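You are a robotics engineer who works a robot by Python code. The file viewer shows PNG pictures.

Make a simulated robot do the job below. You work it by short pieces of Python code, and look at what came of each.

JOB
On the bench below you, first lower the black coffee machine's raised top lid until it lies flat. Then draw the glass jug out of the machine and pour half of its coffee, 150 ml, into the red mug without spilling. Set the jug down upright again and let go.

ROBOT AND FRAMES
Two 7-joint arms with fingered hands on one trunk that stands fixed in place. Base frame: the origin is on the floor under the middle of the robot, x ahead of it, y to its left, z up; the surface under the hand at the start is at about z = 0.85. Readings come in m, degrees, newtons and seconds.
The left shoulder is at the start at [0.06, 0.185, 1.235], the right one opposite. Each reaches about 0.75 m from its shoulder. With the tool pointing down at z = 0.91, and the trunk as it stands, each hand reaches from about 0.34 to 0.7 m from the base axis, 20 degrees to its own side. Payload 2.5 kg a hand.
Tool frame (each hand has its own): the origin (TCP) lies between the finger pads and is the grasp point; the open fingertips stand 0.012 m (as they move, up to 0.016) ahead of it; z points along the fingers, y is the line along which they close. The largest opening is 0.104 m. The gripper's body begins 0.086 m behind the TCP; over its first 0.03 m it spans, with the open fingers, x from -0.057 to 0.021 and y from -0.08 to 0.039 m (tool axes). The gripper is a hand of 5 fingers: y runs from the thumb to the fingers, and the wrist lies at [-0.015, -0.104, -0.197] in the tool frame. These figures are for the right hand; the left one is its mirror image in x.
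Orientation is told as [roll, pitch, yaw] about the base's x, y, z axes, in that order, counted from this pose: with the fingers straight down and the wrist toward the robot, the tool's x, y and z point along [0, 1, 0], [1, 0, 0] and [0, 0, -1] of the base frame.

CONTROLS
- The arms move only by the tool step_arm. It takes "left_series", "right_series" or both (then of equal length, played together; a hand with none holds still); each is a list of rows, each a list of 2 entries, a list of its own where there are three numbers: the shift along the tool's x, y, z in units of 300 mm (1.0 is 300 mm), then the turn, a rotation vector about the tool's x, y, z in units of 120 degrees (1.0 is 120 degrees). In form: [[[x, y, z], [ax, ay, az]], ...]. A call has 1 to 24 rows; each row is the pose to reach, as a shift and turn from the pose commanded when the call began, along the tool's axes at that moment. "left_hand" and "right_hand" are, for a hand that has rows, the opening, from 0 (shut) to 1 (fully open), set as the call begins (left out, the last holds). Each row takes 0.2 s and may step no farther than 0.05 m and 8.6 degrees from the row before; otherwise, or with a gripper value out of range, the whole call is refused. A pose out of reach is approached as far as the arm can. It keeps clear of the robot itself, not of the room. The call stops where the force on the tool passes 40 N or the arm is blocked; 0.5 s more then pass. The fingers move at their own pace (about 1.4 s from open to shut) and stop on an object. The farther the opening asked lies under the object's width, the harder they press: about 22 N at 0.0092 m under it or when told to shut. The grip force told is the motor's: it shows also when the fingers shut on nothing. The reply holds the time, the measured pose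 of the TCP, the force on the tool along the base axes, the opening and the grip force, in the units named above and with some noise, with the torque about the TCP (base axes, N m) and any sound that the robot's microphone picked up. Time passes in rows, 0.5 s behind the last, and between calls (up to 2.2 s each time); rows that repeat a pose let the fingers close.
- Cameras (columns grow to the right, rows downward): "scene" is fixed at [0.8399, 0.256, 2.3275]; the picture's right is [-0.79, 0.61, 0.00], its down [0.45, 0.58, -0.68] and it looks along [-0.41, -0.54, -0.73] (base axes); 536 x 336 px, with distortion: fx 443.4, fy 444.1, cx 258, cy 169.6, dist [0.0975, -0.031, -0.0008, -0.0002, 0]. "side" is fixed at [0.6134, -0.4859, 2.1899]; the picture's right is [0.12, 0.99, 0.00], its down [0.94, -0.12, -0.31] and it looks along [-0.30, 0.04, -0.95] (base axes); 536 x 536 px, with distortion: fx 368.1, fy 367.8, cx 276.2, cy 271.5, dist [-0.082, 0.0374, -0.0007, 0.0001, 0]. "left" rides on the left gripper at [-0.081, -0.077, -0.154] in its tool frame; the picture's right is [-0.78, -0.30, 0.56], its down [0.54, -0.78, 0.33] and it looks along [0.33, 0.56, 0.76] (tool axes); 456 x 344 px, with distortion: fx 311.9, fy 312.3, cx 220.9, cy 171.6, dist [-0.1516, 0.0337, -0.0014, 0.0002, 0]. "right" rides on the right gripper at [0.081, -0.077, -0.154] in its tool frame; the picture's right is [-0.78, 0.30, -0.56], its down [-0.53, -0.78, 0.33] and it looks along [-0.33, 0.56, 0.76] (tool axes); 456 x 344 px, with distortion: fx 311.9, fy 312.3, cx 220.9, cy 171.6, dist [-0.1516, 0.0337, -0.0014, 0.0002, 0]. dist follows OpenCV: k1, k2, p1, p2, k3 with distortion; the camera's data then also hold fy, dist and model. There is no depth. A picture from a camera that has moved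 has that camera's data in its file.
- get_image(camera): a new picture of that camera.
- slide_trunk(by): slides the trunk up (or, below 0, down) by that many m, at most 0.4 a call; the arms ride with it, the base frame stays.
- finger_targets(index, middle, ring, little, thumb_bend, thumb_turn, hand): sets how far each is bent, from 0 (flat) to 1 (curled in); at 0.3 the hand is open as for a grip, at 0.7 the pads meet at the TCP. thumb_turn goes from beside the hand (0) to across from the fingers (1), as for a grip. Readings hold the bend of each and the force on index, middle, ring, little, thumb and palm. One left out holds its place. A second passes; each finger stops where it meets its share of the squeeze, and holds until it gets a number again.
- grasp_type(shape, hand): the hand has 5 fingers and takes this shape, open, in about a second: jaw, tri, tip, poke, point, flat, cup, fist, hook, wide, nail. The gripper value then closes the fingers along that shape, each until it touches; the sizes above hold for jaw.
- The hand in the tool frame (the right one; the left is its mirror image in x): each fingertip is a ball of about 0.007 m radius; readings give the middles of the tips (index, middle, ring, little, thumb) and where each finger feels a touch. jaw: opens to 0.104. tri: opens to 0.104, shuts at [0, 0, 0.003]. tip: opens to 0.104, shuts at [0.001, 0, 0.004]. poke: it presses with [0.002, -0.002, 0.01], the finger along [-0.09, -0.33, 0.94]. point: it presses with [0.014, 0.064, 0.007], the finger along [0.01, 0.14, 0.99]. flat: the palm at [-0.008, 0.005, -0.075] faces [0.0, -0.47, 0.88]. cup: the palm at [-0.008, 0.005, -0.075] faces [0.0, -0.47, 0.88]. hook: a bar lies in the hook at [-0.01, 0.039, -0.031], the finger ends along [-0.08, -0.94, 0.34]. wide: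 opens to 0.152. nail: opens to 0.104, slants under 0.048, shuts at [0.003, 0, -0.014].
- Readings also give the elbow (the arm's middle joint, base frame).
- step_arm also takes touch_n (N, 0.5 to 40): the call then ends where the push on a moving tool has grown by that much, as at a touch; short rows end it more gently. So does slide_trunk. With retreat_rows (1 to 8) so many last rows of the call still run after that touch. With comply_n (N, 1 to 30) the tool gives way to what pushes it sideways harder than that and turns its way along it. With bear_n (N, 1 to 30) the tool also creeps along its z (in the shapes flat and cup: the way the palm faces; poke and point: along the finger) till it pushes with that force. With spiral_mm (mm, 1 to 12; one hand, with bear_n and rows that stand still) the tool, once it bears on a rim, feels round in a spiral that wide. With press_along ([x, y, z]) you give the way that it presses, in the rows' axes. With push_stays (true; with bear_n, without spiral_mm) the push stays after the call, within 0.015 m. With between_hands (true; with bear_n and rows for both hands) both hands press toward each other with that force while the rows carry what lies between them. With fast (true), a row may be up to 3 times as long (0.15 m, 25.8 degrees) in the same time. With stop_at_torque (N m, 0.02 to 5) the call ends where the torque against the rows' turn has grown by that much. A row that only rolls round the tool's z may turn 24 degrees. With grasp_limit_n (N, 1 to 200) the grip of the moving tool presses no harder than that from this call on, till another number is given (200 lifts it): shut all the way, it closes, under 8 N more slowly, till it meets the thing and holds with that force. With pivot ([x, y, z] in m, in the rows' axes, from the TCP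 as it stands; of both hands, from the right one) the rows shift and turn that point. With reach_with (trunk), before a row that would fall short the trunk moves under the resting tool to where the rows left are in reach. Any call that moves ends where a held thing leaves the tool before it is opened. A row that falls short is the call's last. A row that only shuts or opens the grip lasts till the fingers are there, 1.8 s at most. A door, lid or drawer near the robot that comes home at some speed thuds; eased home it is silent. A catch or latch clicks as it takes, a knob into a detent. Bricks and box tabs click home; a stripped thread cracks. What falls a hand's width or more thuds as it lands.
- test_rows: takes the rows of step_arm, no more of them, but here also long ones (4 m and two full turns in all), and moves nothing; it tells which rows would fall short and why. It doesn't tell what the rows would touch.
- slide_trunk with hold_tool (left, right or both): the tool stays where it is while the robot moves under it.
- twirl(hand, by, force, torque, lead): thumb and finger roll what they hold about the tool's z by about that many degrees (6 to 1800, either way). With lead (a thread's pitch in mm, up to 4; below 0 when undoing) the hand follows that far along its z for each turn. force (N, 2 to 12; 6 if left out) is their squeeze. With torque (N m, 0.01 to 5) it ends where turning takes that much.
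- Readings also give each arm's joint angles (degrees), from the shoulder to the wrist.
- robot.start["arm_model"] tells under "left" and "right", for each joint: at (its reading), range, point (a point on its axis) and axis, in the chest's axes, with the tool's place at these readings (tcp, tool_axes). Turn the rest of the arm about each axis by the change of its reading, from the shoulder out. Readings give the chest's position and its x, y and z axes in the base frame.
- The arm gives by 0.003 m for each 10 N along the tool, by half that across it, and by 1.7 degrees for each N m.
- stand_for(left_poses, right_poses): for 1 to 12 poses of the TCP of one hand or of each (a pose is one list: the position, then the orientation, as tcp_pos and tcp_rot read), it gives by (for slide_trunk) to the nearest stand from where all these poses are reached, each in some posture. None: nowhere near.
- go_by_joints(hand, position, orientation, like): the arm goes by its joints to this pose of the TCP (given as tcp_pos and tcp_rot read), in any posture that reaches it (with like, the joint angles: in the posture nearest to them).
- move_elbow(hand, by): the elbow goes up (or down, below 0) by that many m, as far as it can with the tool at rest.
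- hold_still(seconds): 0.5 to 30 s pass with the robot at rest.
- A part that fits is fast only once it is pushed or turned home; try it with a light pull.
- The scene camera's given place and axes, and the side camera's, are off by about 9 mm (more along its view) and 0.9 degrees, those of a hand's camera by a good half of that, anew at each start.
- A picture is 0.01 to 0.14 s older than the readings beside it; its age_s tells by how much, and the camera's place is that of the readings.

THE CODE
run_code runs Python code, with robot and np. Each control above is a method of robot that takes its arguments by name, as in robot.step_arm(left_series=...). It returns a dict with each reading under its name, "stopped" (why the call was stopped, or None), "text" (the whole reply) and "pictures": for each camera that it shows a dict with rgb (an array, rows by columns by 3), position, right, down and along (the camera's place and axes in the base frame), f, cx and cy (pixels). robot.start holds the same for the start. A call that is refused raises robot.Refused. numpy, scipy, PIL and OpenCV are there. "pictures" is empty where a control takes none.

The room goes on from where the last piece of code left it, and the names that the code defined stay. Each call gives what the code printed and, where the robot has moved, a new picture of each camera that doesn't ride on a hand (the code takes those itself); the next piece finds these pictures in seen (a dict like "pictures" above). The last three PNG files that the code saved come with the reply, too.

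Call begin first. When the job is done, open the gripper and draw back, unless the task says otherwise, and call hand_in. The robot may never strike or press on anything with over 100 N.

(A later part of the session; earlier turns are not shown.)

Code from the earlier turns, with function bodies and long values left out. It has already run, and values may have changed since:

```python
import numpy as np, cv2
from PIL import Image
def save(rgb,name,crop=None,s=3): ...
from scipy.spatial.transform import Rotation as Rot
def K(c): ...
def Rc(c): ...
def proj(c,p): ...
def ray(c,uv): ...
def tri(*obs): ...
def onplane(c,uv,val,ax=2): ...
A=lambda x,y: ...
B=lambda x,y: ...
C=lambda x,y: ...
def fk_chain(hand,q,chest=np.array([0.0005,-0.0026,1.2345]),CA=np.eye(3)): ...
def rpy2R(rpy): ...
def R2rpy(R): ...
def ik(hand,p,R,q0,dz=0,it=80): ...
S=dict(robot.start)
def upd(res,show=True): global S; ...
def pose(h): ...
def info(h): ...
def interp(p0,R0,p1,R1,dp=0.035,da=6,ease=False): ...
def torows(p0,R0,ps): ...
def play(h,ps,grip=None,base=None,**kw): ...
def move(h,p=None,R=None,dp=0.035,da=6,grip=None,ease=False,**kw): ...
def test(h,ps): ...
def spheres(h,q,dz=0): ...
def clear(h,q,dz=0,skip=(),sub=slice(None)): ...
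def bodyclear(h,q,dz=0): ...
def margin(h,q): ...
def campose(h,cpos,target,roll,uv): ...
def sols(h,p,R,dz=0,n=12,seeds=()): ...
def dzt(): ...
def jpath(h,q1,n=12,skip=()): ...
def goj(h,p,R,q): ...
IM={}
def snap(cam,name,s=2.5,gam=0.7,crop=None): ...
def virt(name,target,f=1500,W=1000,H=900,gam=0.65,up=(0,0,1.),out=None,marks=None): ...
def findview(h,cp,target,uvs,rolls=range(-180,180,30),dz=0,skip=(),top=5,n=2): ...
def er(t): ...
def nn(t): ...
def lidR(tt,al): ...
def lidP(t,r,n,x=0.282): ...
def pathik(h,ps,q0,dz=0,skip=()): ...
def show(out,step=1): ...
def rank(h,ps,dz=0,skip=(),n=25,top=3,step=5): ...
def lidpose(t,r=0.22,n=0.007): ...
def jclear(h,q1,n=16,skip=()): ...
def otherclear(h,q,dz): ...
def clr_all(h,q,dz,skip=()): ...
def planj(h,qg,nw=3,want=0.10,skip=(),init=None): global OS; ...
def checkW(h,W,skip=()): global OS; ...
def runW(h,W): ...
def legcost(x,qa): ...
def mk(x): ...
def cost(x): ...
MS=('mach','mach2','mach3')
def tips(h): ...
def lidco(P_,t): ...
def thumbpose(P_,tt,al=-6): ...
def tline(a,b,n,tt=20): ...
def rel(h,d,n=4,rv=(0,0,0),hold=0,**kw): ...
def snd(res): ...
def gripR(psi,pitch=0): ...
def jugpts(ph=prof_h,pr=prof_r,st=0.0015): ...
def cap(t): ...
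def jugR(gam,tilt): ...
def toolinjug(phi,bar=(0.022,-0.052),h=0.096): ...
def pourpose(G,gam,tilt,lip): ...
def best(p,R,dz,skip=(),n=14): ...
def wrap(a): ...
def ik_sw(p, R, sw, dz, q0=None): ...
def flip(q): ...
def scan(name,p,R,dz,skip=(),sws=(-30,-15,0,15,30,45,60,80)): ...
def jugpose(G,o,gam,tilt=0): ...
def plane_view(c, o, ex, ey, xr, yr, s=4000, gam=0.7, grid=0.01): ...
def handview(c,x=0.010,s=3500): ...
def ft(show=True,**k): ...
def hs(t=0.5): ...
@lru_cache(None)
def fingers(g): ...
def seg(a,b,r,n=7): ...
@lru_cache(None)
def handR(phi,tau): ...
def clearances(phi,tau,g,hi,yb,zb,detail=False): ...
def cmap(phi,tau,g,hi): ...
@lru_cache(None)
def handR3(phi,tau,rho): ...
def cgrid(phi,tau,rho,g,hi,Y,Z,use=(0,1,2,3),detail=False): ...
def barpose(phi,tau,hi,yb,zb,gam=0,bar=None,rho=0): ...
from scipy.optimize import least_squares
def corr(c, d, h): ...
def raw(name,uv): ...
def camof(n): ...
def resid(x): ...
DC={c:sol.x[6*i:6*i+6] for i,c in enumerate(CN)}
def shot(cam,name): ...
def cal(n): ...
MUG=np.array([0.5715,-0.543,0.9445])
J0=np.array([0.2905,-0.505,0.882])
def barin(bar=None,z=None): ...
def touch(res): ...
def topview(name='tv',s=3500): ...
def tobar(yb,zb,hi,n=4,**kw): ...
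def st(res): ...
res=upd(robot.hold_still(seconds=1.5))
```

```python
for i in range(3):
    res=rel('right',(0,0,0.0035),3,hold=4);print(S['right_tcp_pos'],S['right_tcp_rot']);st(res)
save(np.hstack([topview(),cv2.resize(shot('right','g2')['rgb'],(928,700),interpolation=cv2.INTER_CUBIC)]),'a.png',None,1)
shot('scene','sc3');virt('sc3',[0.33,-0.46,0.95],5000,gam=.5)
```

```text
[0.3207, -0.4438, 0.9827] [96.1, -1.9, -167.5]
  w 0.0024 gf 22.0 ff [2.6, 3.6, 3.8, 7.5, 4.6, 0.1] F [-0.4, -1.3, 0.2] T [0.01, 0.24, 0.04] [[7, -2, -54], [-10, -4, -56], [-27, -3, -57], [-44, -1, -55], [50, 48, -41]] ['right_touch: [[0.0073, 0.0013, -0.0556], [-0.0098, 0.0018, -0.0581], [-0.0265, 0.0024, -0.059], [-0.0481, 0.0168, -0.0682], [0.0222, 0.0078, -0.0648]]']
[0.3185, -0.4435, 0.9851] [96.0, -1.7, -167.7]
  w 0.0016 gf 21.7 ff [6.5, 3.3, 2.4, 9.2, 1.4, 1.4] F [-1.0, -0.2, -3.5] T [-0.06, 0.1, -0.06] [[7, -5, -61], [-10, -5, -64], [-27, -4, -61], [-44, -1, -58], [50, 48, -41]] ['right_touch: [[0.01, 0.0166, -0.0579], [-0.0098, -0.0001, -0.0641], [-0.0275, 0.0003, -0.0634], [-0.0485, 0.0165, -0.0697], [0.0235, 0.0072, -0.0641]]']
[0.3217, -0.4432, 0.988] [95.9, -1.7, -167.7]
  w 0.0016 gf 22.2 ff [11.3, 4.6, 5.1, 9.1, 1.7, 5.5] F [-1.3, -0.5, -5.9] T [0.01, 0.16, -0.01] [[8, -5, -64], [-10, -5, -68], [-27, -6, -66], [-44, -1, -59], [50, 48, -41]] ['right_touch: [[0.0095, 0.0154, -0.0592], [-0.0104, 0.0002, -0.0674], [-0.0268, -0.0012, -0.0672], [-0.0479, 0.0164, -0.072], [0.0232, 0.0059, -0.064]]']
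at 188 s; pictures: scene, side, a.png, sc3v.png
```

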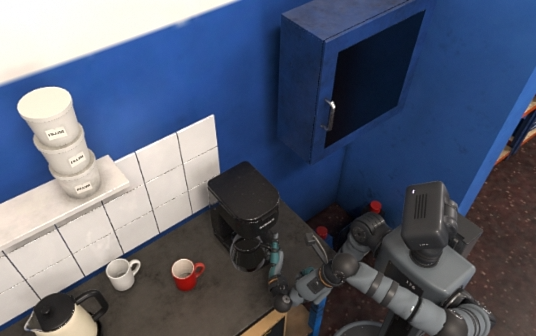

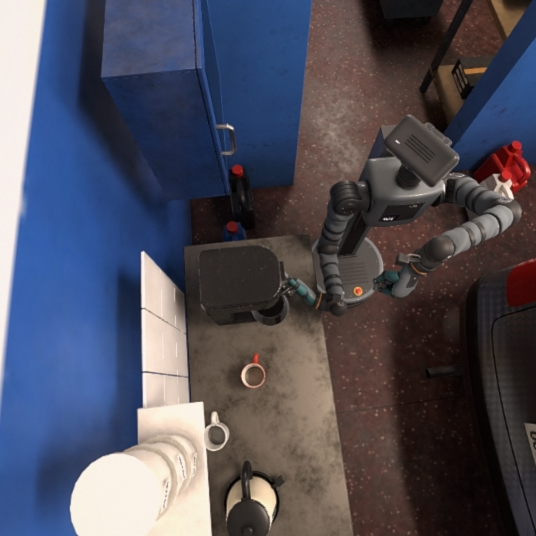

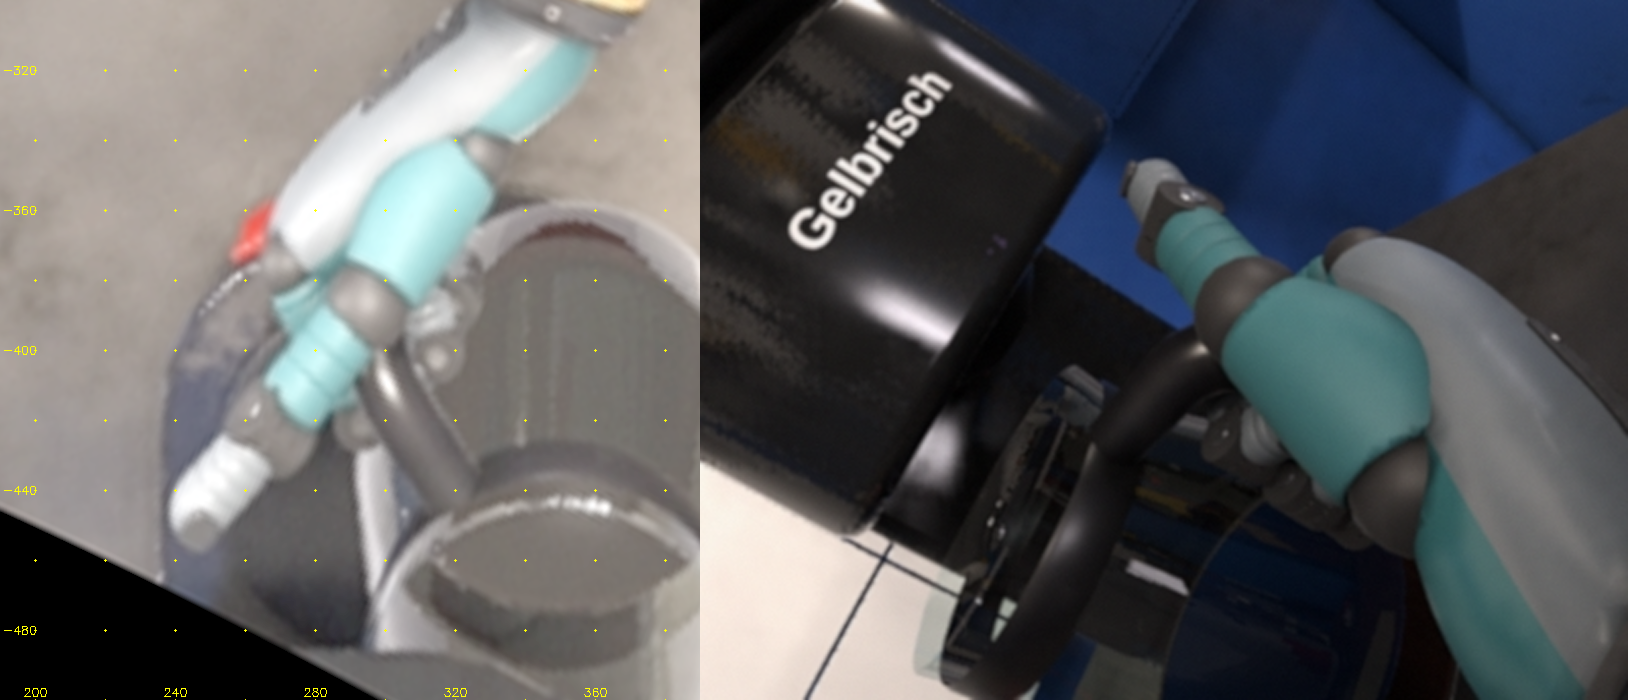

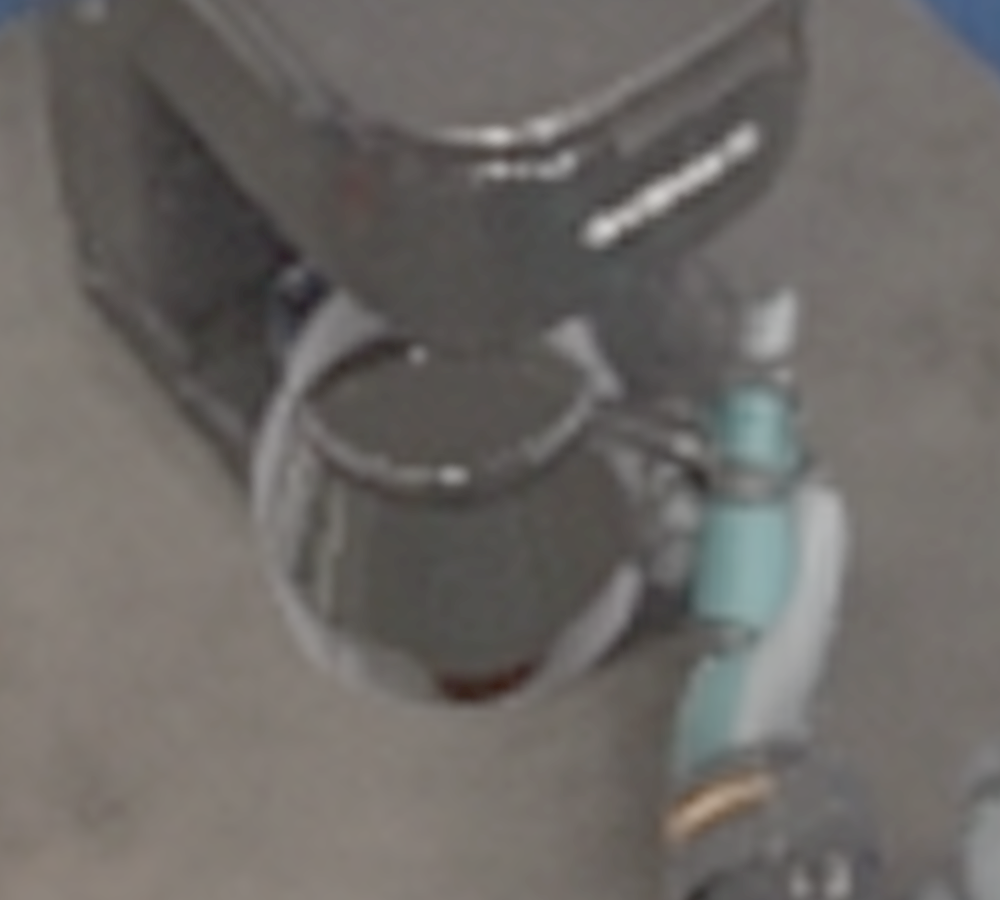

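```python
res=rel('right',(0,0,0.005),3,hold=6);print(S['right_tcp_pos'],S['right_tcp_rot']);st(res);info('right')
p,R=pose('right');cj=p+R@np.array([-0.01,-0.030,0.027]);print(cj)
def about(c,d,yaw,p,R):
    Q=Rot.from_euler('z',yaw,degrees=True).as_matrix();return c+np.array(d)+Q@(p-c),Q@R
tgt=about(cj,[0.085,0.055,0.003],20,p,R)
pth=interp(p,R,*tgt,dp=0.008,da=2,ease=True);print(len(pth),test('right',pth[::2]))
OS=spheres('left',S['left_joint angles'],dzt())
o=pathik('right',pth,S['right_joint angles'],dzt(),('handle',)+MS)
for a in o[::4]: print(a[0].round(),round(a[1],4),a[3],np.round(clr_all('right',a[0],dzt(),('handle',)+MS),3),a[5].round(2))
```

```text
[0.32, -0.444, 0.993] [95.9, -1.8, -167.6]
  w 0.0011 gf 22.0 ff [12.4, 5.4, 9.6, 7.9, 0.5, 10.2] F [0.3, -0.8, -6.1] T [0.05, 0.19, 0.0] [[8, -5, -64], [-10, -5, -68], [-27, -6, -70], [-44, -2, -60], [50, 48, -41]] ['right_touch: [[0.0076, -0.0012, -0.0618], [-0.0112, -0.0008, -0.0671], [-0.0278, 0.0143, -0.0642], [-0.0479, 0.0153, -0.0727], [0.0216, 0.0062, -0.0641]]']
right t 189.4 p [0.32, -0.444, 0.993] rot [95.9, -1.8, -167.6] F [0.3, -0.8, -6.1] T [0.05, 0.19, 0.0] w 0.0011 gf 22.0 
  q [11.0, 7.4, 2.7, 99.2, -97.0, -109.3, 158.2] elb [0.13, -0.2182, 0.8866] chest [0.0052, -0.0019, 1.1437] ff [12.4, 5.4, 9.6, 7.9, 0.5, 10.2] bend [1.0, 1.0, 1.0, 0.93, 0.76, 0.13]
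[ 0.35505357 -0.4648439   0.98488959]
20 every row is in reach
right fingertips at the last pose, as now bent (base frame): [[0.369, -0.345, 0.999], [0.368, -0.343, 0.98], [0.368, -0.343, 0.963], [0.371, -0.355, 0.948], [0.335, -0.388, 1.044]]
[  12.    7.    3.   98.  -97. -109.  159.] 0.0 (0.014, 'bench', 21) [0.014 0.027 0.111] [ 0.13 -0.22  0.89]
[  12.    7.    1.   98.  -96. -108.  159.] 0.0 (0.015, 'bench', 21) [0.015 0.026 0.106] [ 0.13 -0.22  0.89]
[  12.    6.   -1.   98.  -95. -105.  159.] 0.0001 (0.018, 'bench', 21) [0.018 0.024 0.096] [ 0.14 -0.22  0.89]
[  13.    6.   -4.   98.  -94. -102.  160.] 0.0001 (0.021, 'bench', 21) [0.021 0.022 0.088] [ 0.14 -0.21  0.89]
[  13.    6.   -6.   98.  -92. -100.  160.] 0.0 (0.022, 'bench', 21) [0.022 0.021 0.083] [ 0.14 -0.21  0.89]
at 189 s; pictures: scene, side
```

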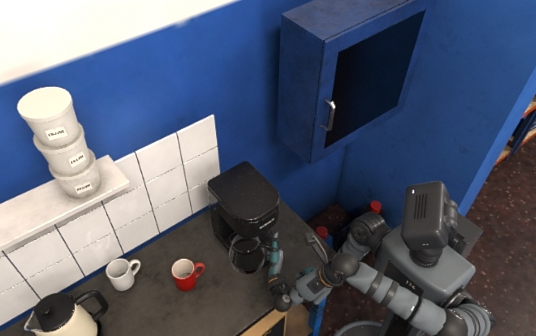

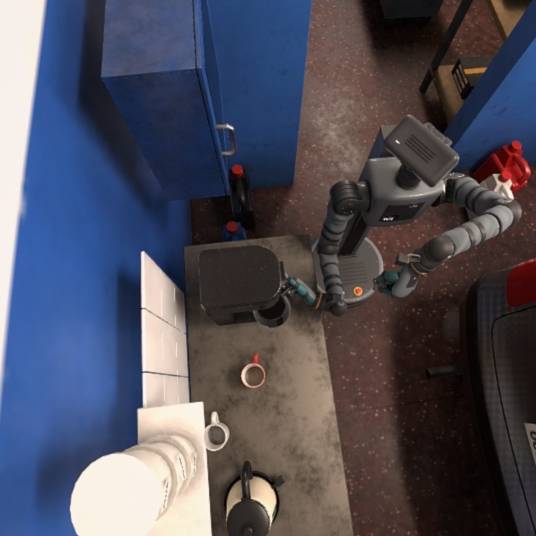

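```python
res=play('right',pth,touch_n=5);st(res);info('right')
res=upd(robot.hold_still(seconds=2));st(res)
CJ=cj+[0.085,0.055,-0.02]
shot('left','j1');shot('right','j2');shot('scene','scj');shot('side','sdj')
ims=[virt('j1',CJ,1400,700,700,out='tmp',gam=.7)['rgb'],virt('j2',CJ,700,700,700,out='tmp',gam=.55)['rgb']]
ims2=[virt('scj',CJ,4500,700,700,out='tmp',gam=.6)['rgb'],virt('sdj',CJ,3500,700,700,up=(-1,0,0),out='tmp',gam=.6)['rgb']]
save(np.vstack([np.hstack(ims),np.hstack(ims2)]),'a.png',None,1)
import os;os.remove('tmp.png')
```

```text
w 0.001 gf 22.0 ff [13.0, 5.3, 9.5, 8.0, 0.6, 11.0] F [-0.3, -0.4, -6.9] T [-0.05, 0.24, -0.02] [[8, -6, -64], [-10, -6, -67], [-27, -6, -70], [-44, -1, -61], [40, 52, -43]] ['right_touch: [[0.0072, -0.0015, -0.061], [-0.011, -0.0008, -0.0668], [-0.0278, 0.0151, -0.0644], [-0.048, 0.0149, -0.0718], [0.0216, 0.0054, -0.0643]]']
right t 194.4 p [0.4007, -0.401, 0.9988] rot [95.9, -1.4, -147.7] F [-0.3, -0.4, -6.9] T [-0.05, 0.24, -0.02] w 0.001 gf 22.0 
  q [12.7, 5.6, -6.2, 99.8, -92.7, -99.3, 159.6] elb [0.1397, -0.2072, 0.8868] chest [0.0048, -0.0023, 1.1444] ff [13.0, 5.3, 9.5, 8.0, 0.6, 11.0] bend [1.0, 1.0, 1.0, 0.94, 0.81, 0.13]
  w 0.001 gf 22.4 ff [13.1, 5.3, 9.6, 8.0, 0.6, 11.1] F [-0.5, 1.2, -7.1] T [-0.03, 0.22, -0.06] [[8, -6, -64], [-10, -6, -67], [-27, -6, -70], [-44, -1, -61], [40, 52, -43]] ['right_touch: [[0.0075, -0.0011, -0.0609], [-0.0114, -0.0014, -0.0647], [-0.0281, 0.0146, -0.0637], [-0.0479, 0.0147, -0.072], [0.0217, 0.0068, -0.0639]]']
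at 196 s; pictures: scene, side, a.png
```

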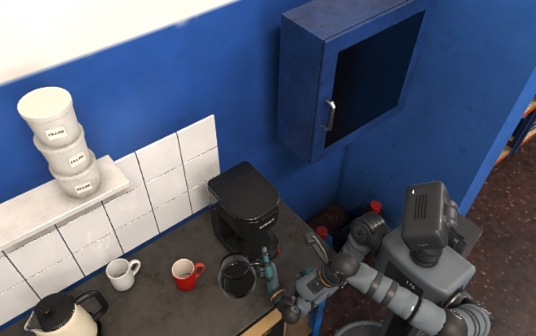

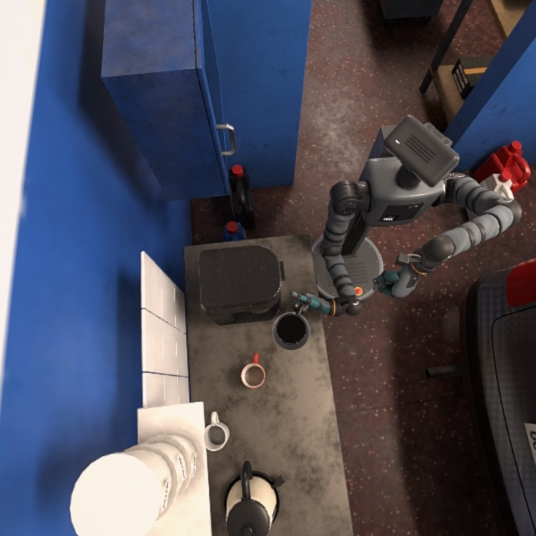

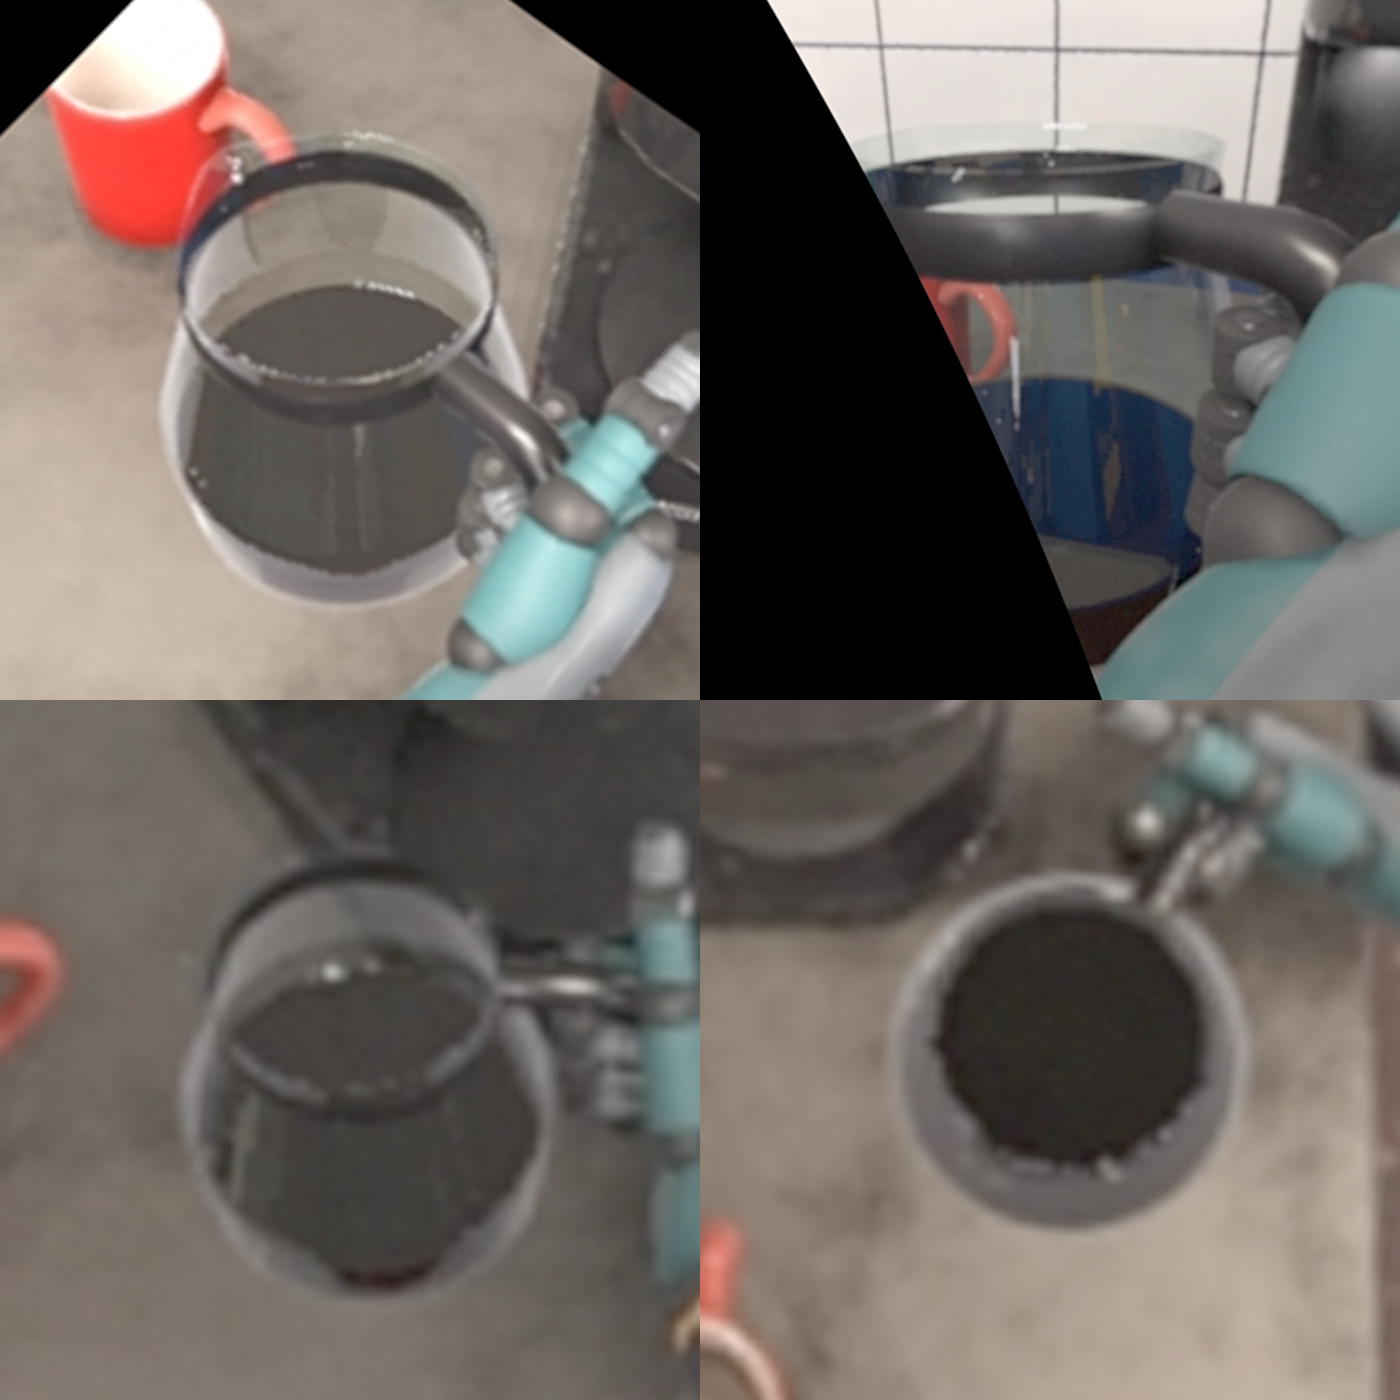

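```python
def avgshot(cam,name,n=5):
    cs=[robot.get_image(camera=cam)['pictures'][cam] for _ in range(n)]
    c=dict(cs[0]);c['rgb']=np.mean([a['rgb'].astype(float) for a in cs],0).round().astype(np.uint8)
    c['position']=np.mean([a['position'] for a in cs],0)
    for k in('right','down','along'): c[k]=np.mean([a[k] for a in cs],0)
    IM[name]=corr(c,DC[cam],0);return IM[name]
def avgpose(n=5,t=0.5):
    P_=[];R_=[];F=[];T=[]
    for i in range(n):
        upd(robot.hold_still(seconds=t));p,R=pose('right');P_.append(p);R_.append(R);F.append(S['right_wrist_force']);T.append(S['right_ft_torque'])
    return np.mean(P_,0),Rot.from_matrix(np.array(R_)).mean().as_matrix(),np.array(P_),np.array(F),np.array(T)
pJ,RJ,P_,F,T=avgpose(6,1.0);print(P_,F,T)
avgshot('left','j1');avgshot('right','j2')
virt('j1',CJ,2300,1000,1100,gam=.8);virt('j2',CJ+[0,0,0.02],1000,1000,900,gam=.55)
```

```text
[[ 0.4007 -0.4012  0.9987]
 [ 0.4007 -0.4012  0.9987]
 [ 0.4007 -0.4012  0.9987]
 [ 0.4007 -0.4012  0.9987]
 [ 0.4007 -0.4012  0.9987]
 [ 0.4007 -0.4012  0.9987]] [[ 0.   0.1 -7. ]
 [-0.6 -0.4 -6.3]
 [-0.5  0.6 -6.8]
 [-0.3  0.  -6.2]
 [ 0.3 -0.5 -6.4]
 [-0.3 -0.5 -6.6]] [[-0.07  0.21  0.  ]
 [-0.02  0.23  0.  ]
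 [-0.03  0.19  0.02]
 [-0.02  0.23 -0.01]
 [-0.03  0.25  0.02]
 [-0.01  0.23 -0.01]]
at 202 s; pictures: scene, side, j1v.png, j2v.png
```

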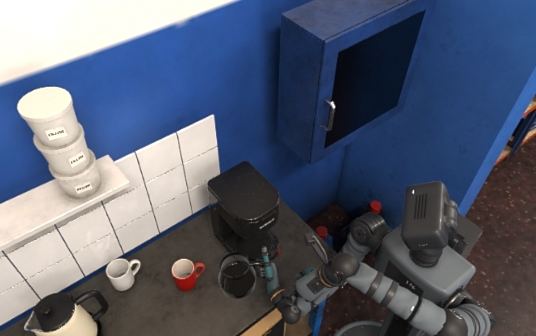

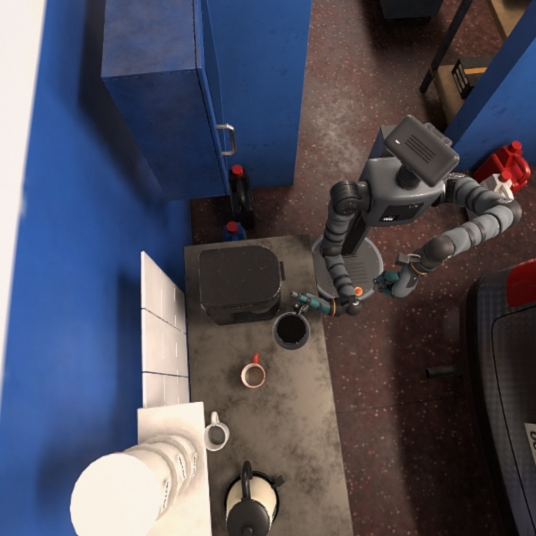

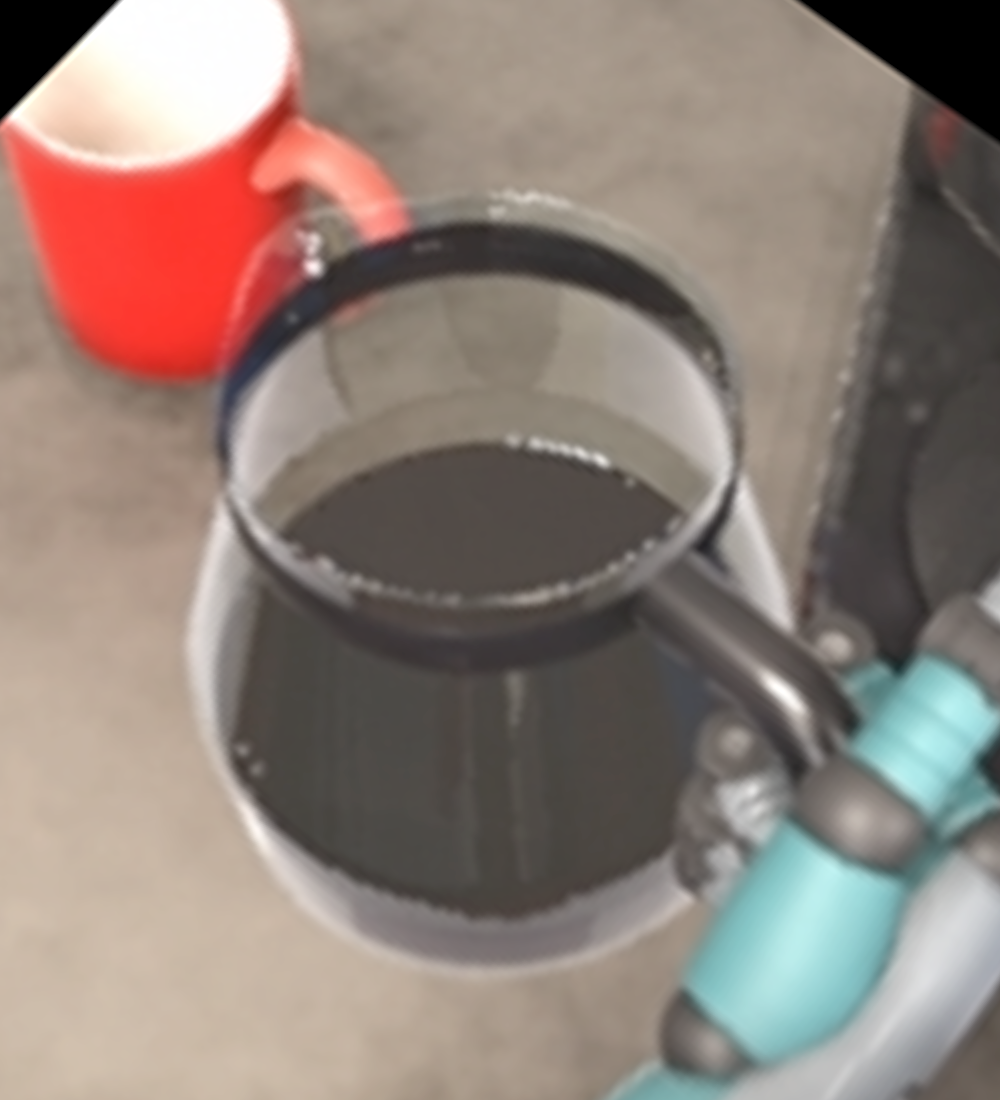

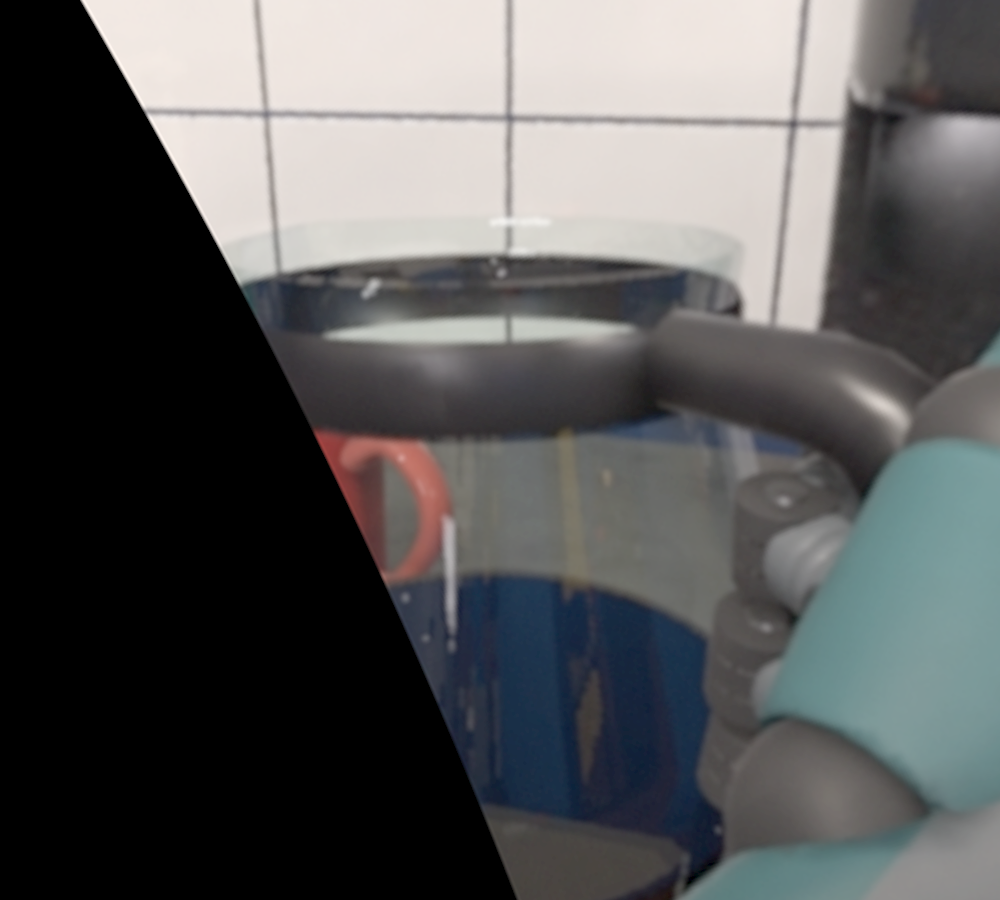

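```python
JP=dict(hct=0.1325,hcb=0.1170,rco=0.0517,rci=0.0492)
ohh=np.array([0.0,0.003,0.008,0.057,0.117]);orr2=np.array([0.056,0.060,0.0625,0.067,0.0505])
def circ(o,R,h,r,n=360):
    t=np.linspace(0,2*np.pi,n,endpoint=False);return o+np.c_[r*np.cos(t),r*np.sin(t),np.full(n,h)]@R.T
def d_circle(c,uv,o,R,h,r):
    U=proj(c,circ(o,R,h,r,240));i=np.linalg.norm(U-uv,axis=1).argmin();t=U[(i+1)%240]-U[i-1];t/=np.linalg.norm(t);e=np.array(uv)-U[i];return e[0]*t[1]-e[1]*t[0]
def d_sil(c,uv,o,R,hs_=None,rs_=None):
    hs_=ohh if hs_ is None else hs_;rs_=orr2 if rs_ is None else rs_
    a,d=ray(c,uv);a=R.T@(a-o);d=R.T@d;t0=-(a-[0,0,.06])@d;t=t0+np.linspace(-.09,.09,721);Q=a+t[:,None]*d
    rr=np.hypot(Q[:,0],Q[:,1])-np.interp(Q[:,2],hs_,rs_);dd=np.maximum(rr,hs_[0]-Q[:,2]);return dd.min()/t0*c['f']
def d_line(c,uv,P0,P1):
    U=proj(c,[P0,P1]);t=U[1]-U[0];t/=np.linalg.norm(t);e=np.array(uv)-U[0];return e[0]*t[1]-e[1]*t[0]
def jpose(x): return x[:3],Rot.from_rotvec(np.radians([x[3],x[4],0])).as_matrix()@jugR(x[5],0)
V1,V2=IM['j1v'],IM['j2v']
def rj(x):
    o,R=jpose(x);r=[];s1=312/2300;s2=312/1000
    for u in[(300,615),(380,657),(470,672),(560,657),(630,625)]: r.append(s1*d_circle(V1,u,o,R,JP['hcb'],JP['rco']-.001))
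    for u in[(300,288),(390,237),(490,221),(600,243),(690,310)]: r.append(s1*d_circle(V1,u,o,R,JP['hct'],JP['rco']-.001))
    for u in[(260,385),(340,310),(420,278),(500,272),(590,290),(680,355)]: r.append(s1*d_circle(V1,u,o,R,JP['hcb'],JP['rci']))
    for u in[(186,650),(200,555),(215,760),(280,885),(380,957),(490,978),(600,955),(690,905),(790,600),(760,525)]: r.append(s1*d_sil(V1,u,o,R))
    for u in[(330,338),(430,343),(520,343),(600,335)]: r.append(.5*s2*d_circle(V2,u,o,R,JP['hct'],JP['rci']))
    for u in[(330,430),(450,437),(550,432),(640,418)]: r.append(.5*s2*d_circle(V2,u,o,R,JP['hcb'],JP['rco']-.001))
    for u in[(300,266),(450,256),(600,257),(700,272)]: r.append(.5*s2*d_circle(V2,u,o,R,JP['hct'],JP['rci']))
    r.append(s2*d_sil(V2,(742,310),o,R,np.array([.1,.14]),np.array([.0517,.0517])))
    h0,h1=o+R@[-.05,0,.1247],o+R@[-.08,0,.1247]
    for u in[(668,590),(760,662)]: r.append(s1*d_line(V1,u,h0,h1))
    return np.array(r)
s_=least_squares(rj,np.r_[CJ[:2],0.895,0,0,58],x_scale=[1e-3]*3+[1]*3,diff_step=None);print(s_.x.round(4),s_.fun.round(1))
oJ,RJj=jpose(s_.x);print('axis',RJj[:,2],'a',RJj[:,0])
print('bar in tool',[(RJ.T@(oJ+RJj@[-.0975,0,h]-pJ)*1000).round(1) for h in(.045,.083,.1)],'u in tool',RJ.T@RJj[:,0])
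def jugmarks(o,R,n=48):
    return np.vstack([circ(o,R,h,r,n) for h,r in[(0.139,0.050),(0.1325,.0517),(.117,.0517),(.057,.067),(.005,.061)]]+[o+np.array([[-.0975,0,h] for h in np.linspace(.04,.105,6)]+[[-a,0,.1247] for a in np.linspace(.05,.08,4)]+[[a,0,.139] for a in(.053,.056,.059)])@R.T])
ims=[virt('j1',CJ,1400,700,700,out='a',gam=.7,marks=jugmarks(oJ,RJj)),virt('sdj',CJ,3500,700,700,up=(-1,0,0),out='b',gam=.6,marks=jugmarks(oJ,RJj))]
save(np.hstack([np.array(Image.open('a.png')),np.array(Image.open('b.png'))]),'a.png',None,1);os.remove('b.png')
IM['l3c']=cal('l3');IM['l2c']=cal('l2')
for n in('l3c','l2c'):
    c=IM[n];d=J0[:2]-c['position'][:2];d/=np.linalg.norm(d)
    im,f=plane_view(c,J0,[d[1],-d[0],0],[0,0,1],(-0.08,0.08),(-0.03,0.15),6000,gam=.6);save(im,n+'.png',None,1)
```

```text
[ 0.4384 -0.4004  0.8871  3.0159  2.7142 58.4876] [ 0.7  0.4  0.2  0.4  0.5  2.3  1.6  1.2  1.2  1.5  0.8  0.6  0.3  0.4
  0.3  0.8 -0.7 -0.4 -0.7 -0.7 -0.9 -1.  -1.3 -0.3 -0.5 -1.2  0.1 -0.2
 -0.7 -0.6  1.   0.9  0.8  0.7 -1.3 -0.4 -0.3 -0.1 -0.3 -0.2  0.1]
axis [ 0.04733272 -0.05259396  0.9974936 ] a [ 0.85091917 -0.52089728 -0.06784241]
bar in tool [array([-53.4,   8.7, -70.5]), array([-15.9,   9.2, -63.9]), array([  0.8,   9.5, -61. ])] u in tool [-0.14785736 -0.44409246  0.88369683]
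at 202 s; pictures: a.png, l3c.png, l2c.png
```

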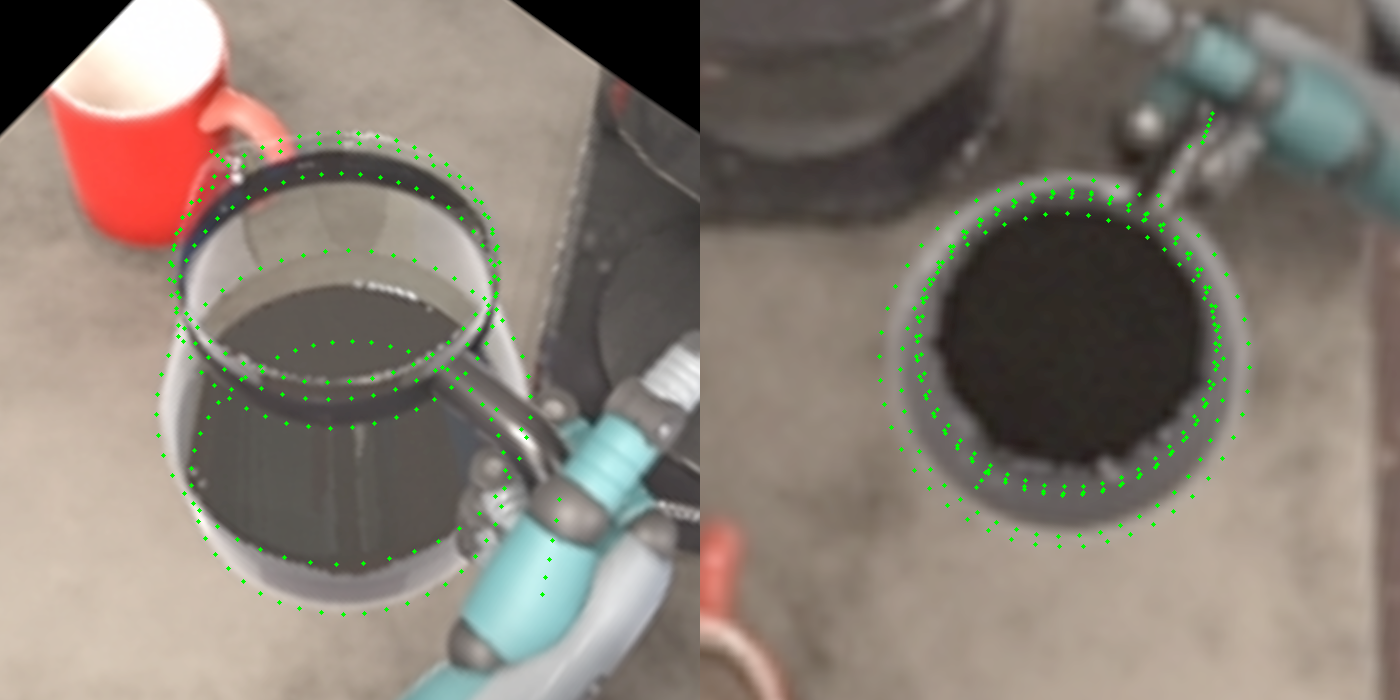

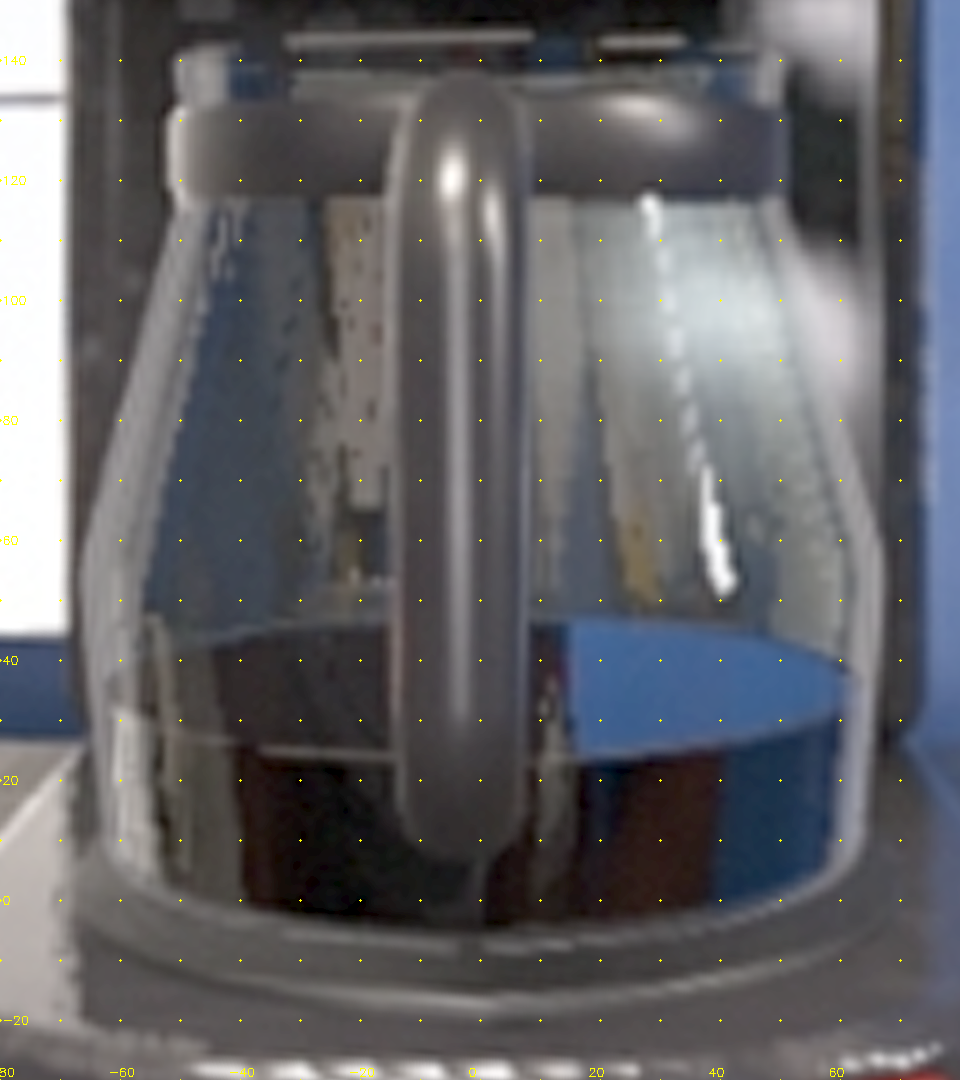

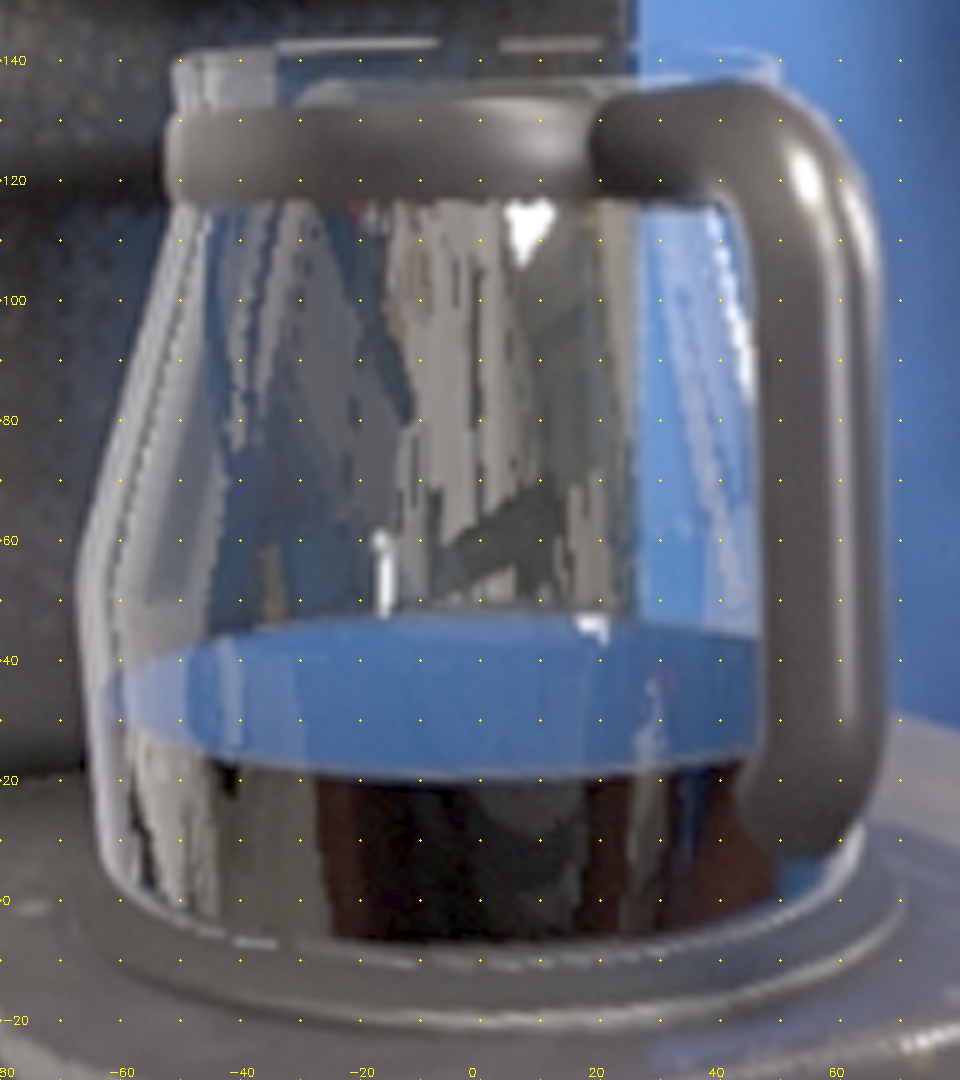

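```python
JP=dict(hct=0.1325,hcb=0.1172,rco=0.0513,rci=0.0488)
ohh=np.array([0.005,0.007,0.011,0.055,0.117]);orr2=np.array([0.058,0.0608,0.0622,0.0660,0.0497])
s_=least_squares(rj,s_.x,x_scale=[1e-3]*3+[1]*3);print(s_.x.round(4),s_.fun.round(1))
oJ,RJj=jpose(s_.x);G=(RJj.T@(pJ-oJ),RJj.T@RJ)
print('bar in tool',[(RJ.T@(oJ+RJj@[-.0975,0,h]-pJ)*1000).round(1) for h in(.045,.083,.1)],'wrist in jug',(G[0]+G[1]@[-.015,-.1045,-.1972]).round(3))
LIP=np.array([0.057,0,0.139])
prof_h=np.array([0.009,0.011,0.055,0.117,0.139]);prof_r=np.array([0.059,0.0595,0.0632,0.047,0.0478]);JA,JH,JW=jugpts(prof_h,prof_r,0.0005)
def cap(t,la=0.0478):
    t=np.radians(t);z=JH*np.cos(t)-JA*np.sin(t);zl=0.139*np.cos(t)-la*np.sin(t);return JW[z<zl].sum()
print([(h,JW[JH<h].sum().round()) for h in(0.022,0.0225,0.035,0.036)])
for la in(0.0478,0.055): print(la,[(t,round(cap(t,la))) for t in range(66,90,2)])
for gam in(60,80,100):
    a=jugR(gam,0)[:,0]
    for dz in(-0.09,0.0): scan('pour g%d'%gam,*pourpose(G,gam,84,MUG-0.010*a+[0,0,0.025]),dz,sws=(-15,0,20,40))
```

```text
[ 0.4384 -0.3999  0.8874  2.9336  2.6756 58.8975] [ 0.7  0.5  0.2  0.4  0.5  1.9  1.2  0.8  0.8  1.1  0.6  0.3  0.   0.1
 -0.   0.5 -0.   0.4 -0.3 -0.3 -0.3 -0.5 -0.7  0.3  0.4 -0.3 -0.  -0.3
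 -0.8 -0.7  0.8  0.7  0.5  0.5 -1.2 -0.3 -0.2 -0.  -0.4 -0.1  0.1]
bar in tool [array([-53.2,   9.1, -70.7]), array([-15.8,   9.6, -64.2]), array([  0.9,   9.9, -61.3])] wrist in jug [-0.163  0.161  0.06 ]
[(0.022, np.float64(146.0)), (0.0225, np.float64(152.0)), (0.035, np.float64(298.0)), (0.036, np.float64(310.0))]
0.0478 [(66, 418), (68, 379), (70, 342), (72, 306), (74, 271), (76, 238), (78, 207), (80, 177), (82, 148), (84, 122), (86, 97), (88, 73)]
0.055 [(66, 334), (68, 297), (70, 262), (72, 228), (74, 196), (76, 167), (78, 138), (80, 112), (82, 88), (84, 66), (86, 46), (88, 29)]
pour g60 dz -0.09 wrist [ 0.55 -0.35  1.18]
    -15 [ 83  15  17  22  99  93 -89] m+ 20.4 m- 20.4 body 0.084 (0.098, 'mach3')
    0 [ 83  18   2  22 114  96 -88] m+ 18.8 m- 18.8 body 0.087 (0.092, 'mach3')
    20 [ 83  22 -17  22 134 100 -86] m+ 15.5 m- 15.5 body 0.09 (0.083, 'mach3')
    40 [ 85  25 -38  22 154 102 -83] m+ 10.2 m- 13.2 body 0.094 (0.076, 'mach3')
pour g60 dz 0.0 wrist [ 0.55 -0.35  1.18]
    -15 [ 75  15  19  19 100  89 -78] m+ 16.9 m- 16.9 body 0.083 (0.097, 'mach3')
    0 [ 74  17   5  19 115  91 -78] m+ 16.8 m- 16.8 body 0.085 (0.093, 'mach3')
    20 [ 74  21 -15  19 134  94 -76] m+ 16.8 m- 16.8 body 0.087 (0.087, 'mach3')
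    40 [ 76  23 -35  19 154  96 -73] m+ 9.9 m- 16.8 body 0.09 (0.082, 'mach3')
pour g80 dz -0.09 wrist [ 0.49 -0.37  1.18]
    -15 [  64   13   23   64  112   80 -121] m+ 35.1 m- 35.1 body 0.074 (0.078, 'mach3')
    0 [  62   20   11   64  124   87 -118] m+ 28.0 m- 28.0 body 0.084 (0.062, 'handle')
    20 [  61   30   -6   64  141   95 -110] m+ 20.1 m- 20.1 body 0.1 (0.027, 'handle')
    40 [  65   40  -26   64  159  100 -101] m+ 4.8 m- 14.7 body 0.115 (0.015, 'handle')
pour g80 dz 0.0 wrist [ 0.49 -0.37  1.18]
    -15 [  53   11   26   63  111   74 -112] m+ 33.8 m- 33.8 body 0.062 (0.076, 'mach3')
    0 [  51   18   14   63  123   81 -108] m+ 34.3 m- 34.3 body 0.073 (0.064, 'mach3')
    20 [  50   28   -3   63  139   89 -101] m+ 24.7 m- 26.3 body 0.09 (0.043, 'mach3')
    40 [ 52  38 -21  63 157  94 -92] m+ 7.5 m- 20.7 body 0.108 (0.022, 'mach3')
pour g100 dz -0.09 wrist [ 0.43 -0.4   1.18]
    -15 [  57   17   28   77  136   71 -145] m+ 26.7 m- 39.7 body 0.077 (0.025, 'mach2')
    0 [  53   25   18   77  145   77 -138] m+ 18.8 m- 37.7 body 0.089 (0.016, 'mach3')
    20 [  51   37    3   77  159   83 -126] m+ 5.4 m- 31.7 body 0.109 (-0.004, 'mach3')
    40 [  52   49  -14   77  173   86 -114] m+ -8.9 m- 28.5 body 0.128 (-0.021, 'mach3')
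pour g100 dz 0.0 wrist [ 0.43 -0.4   1.18]
    -15 [  46   13   33   77  135   61 -138] m+ 29.2 m- 36.1 body 0.062 (0.025, 'mach2')
    0 [  41   21   22   77  143   67 -130] m+ 21.1 m- 44.1 body 0.075 (0.017, 'mach2')
    20 [  38   33    8   77  155   74 -119] m+ 9.5 m- 41.1 body 0.097 (-0.001, 'mach3')
    40 [  38   45   -8   77  167   78 -106] m+ -3.0 m- 36.9 body 0.119 (-0.017, 'mach3')
at 202 s; pictures: none, as the robot has not moved
```

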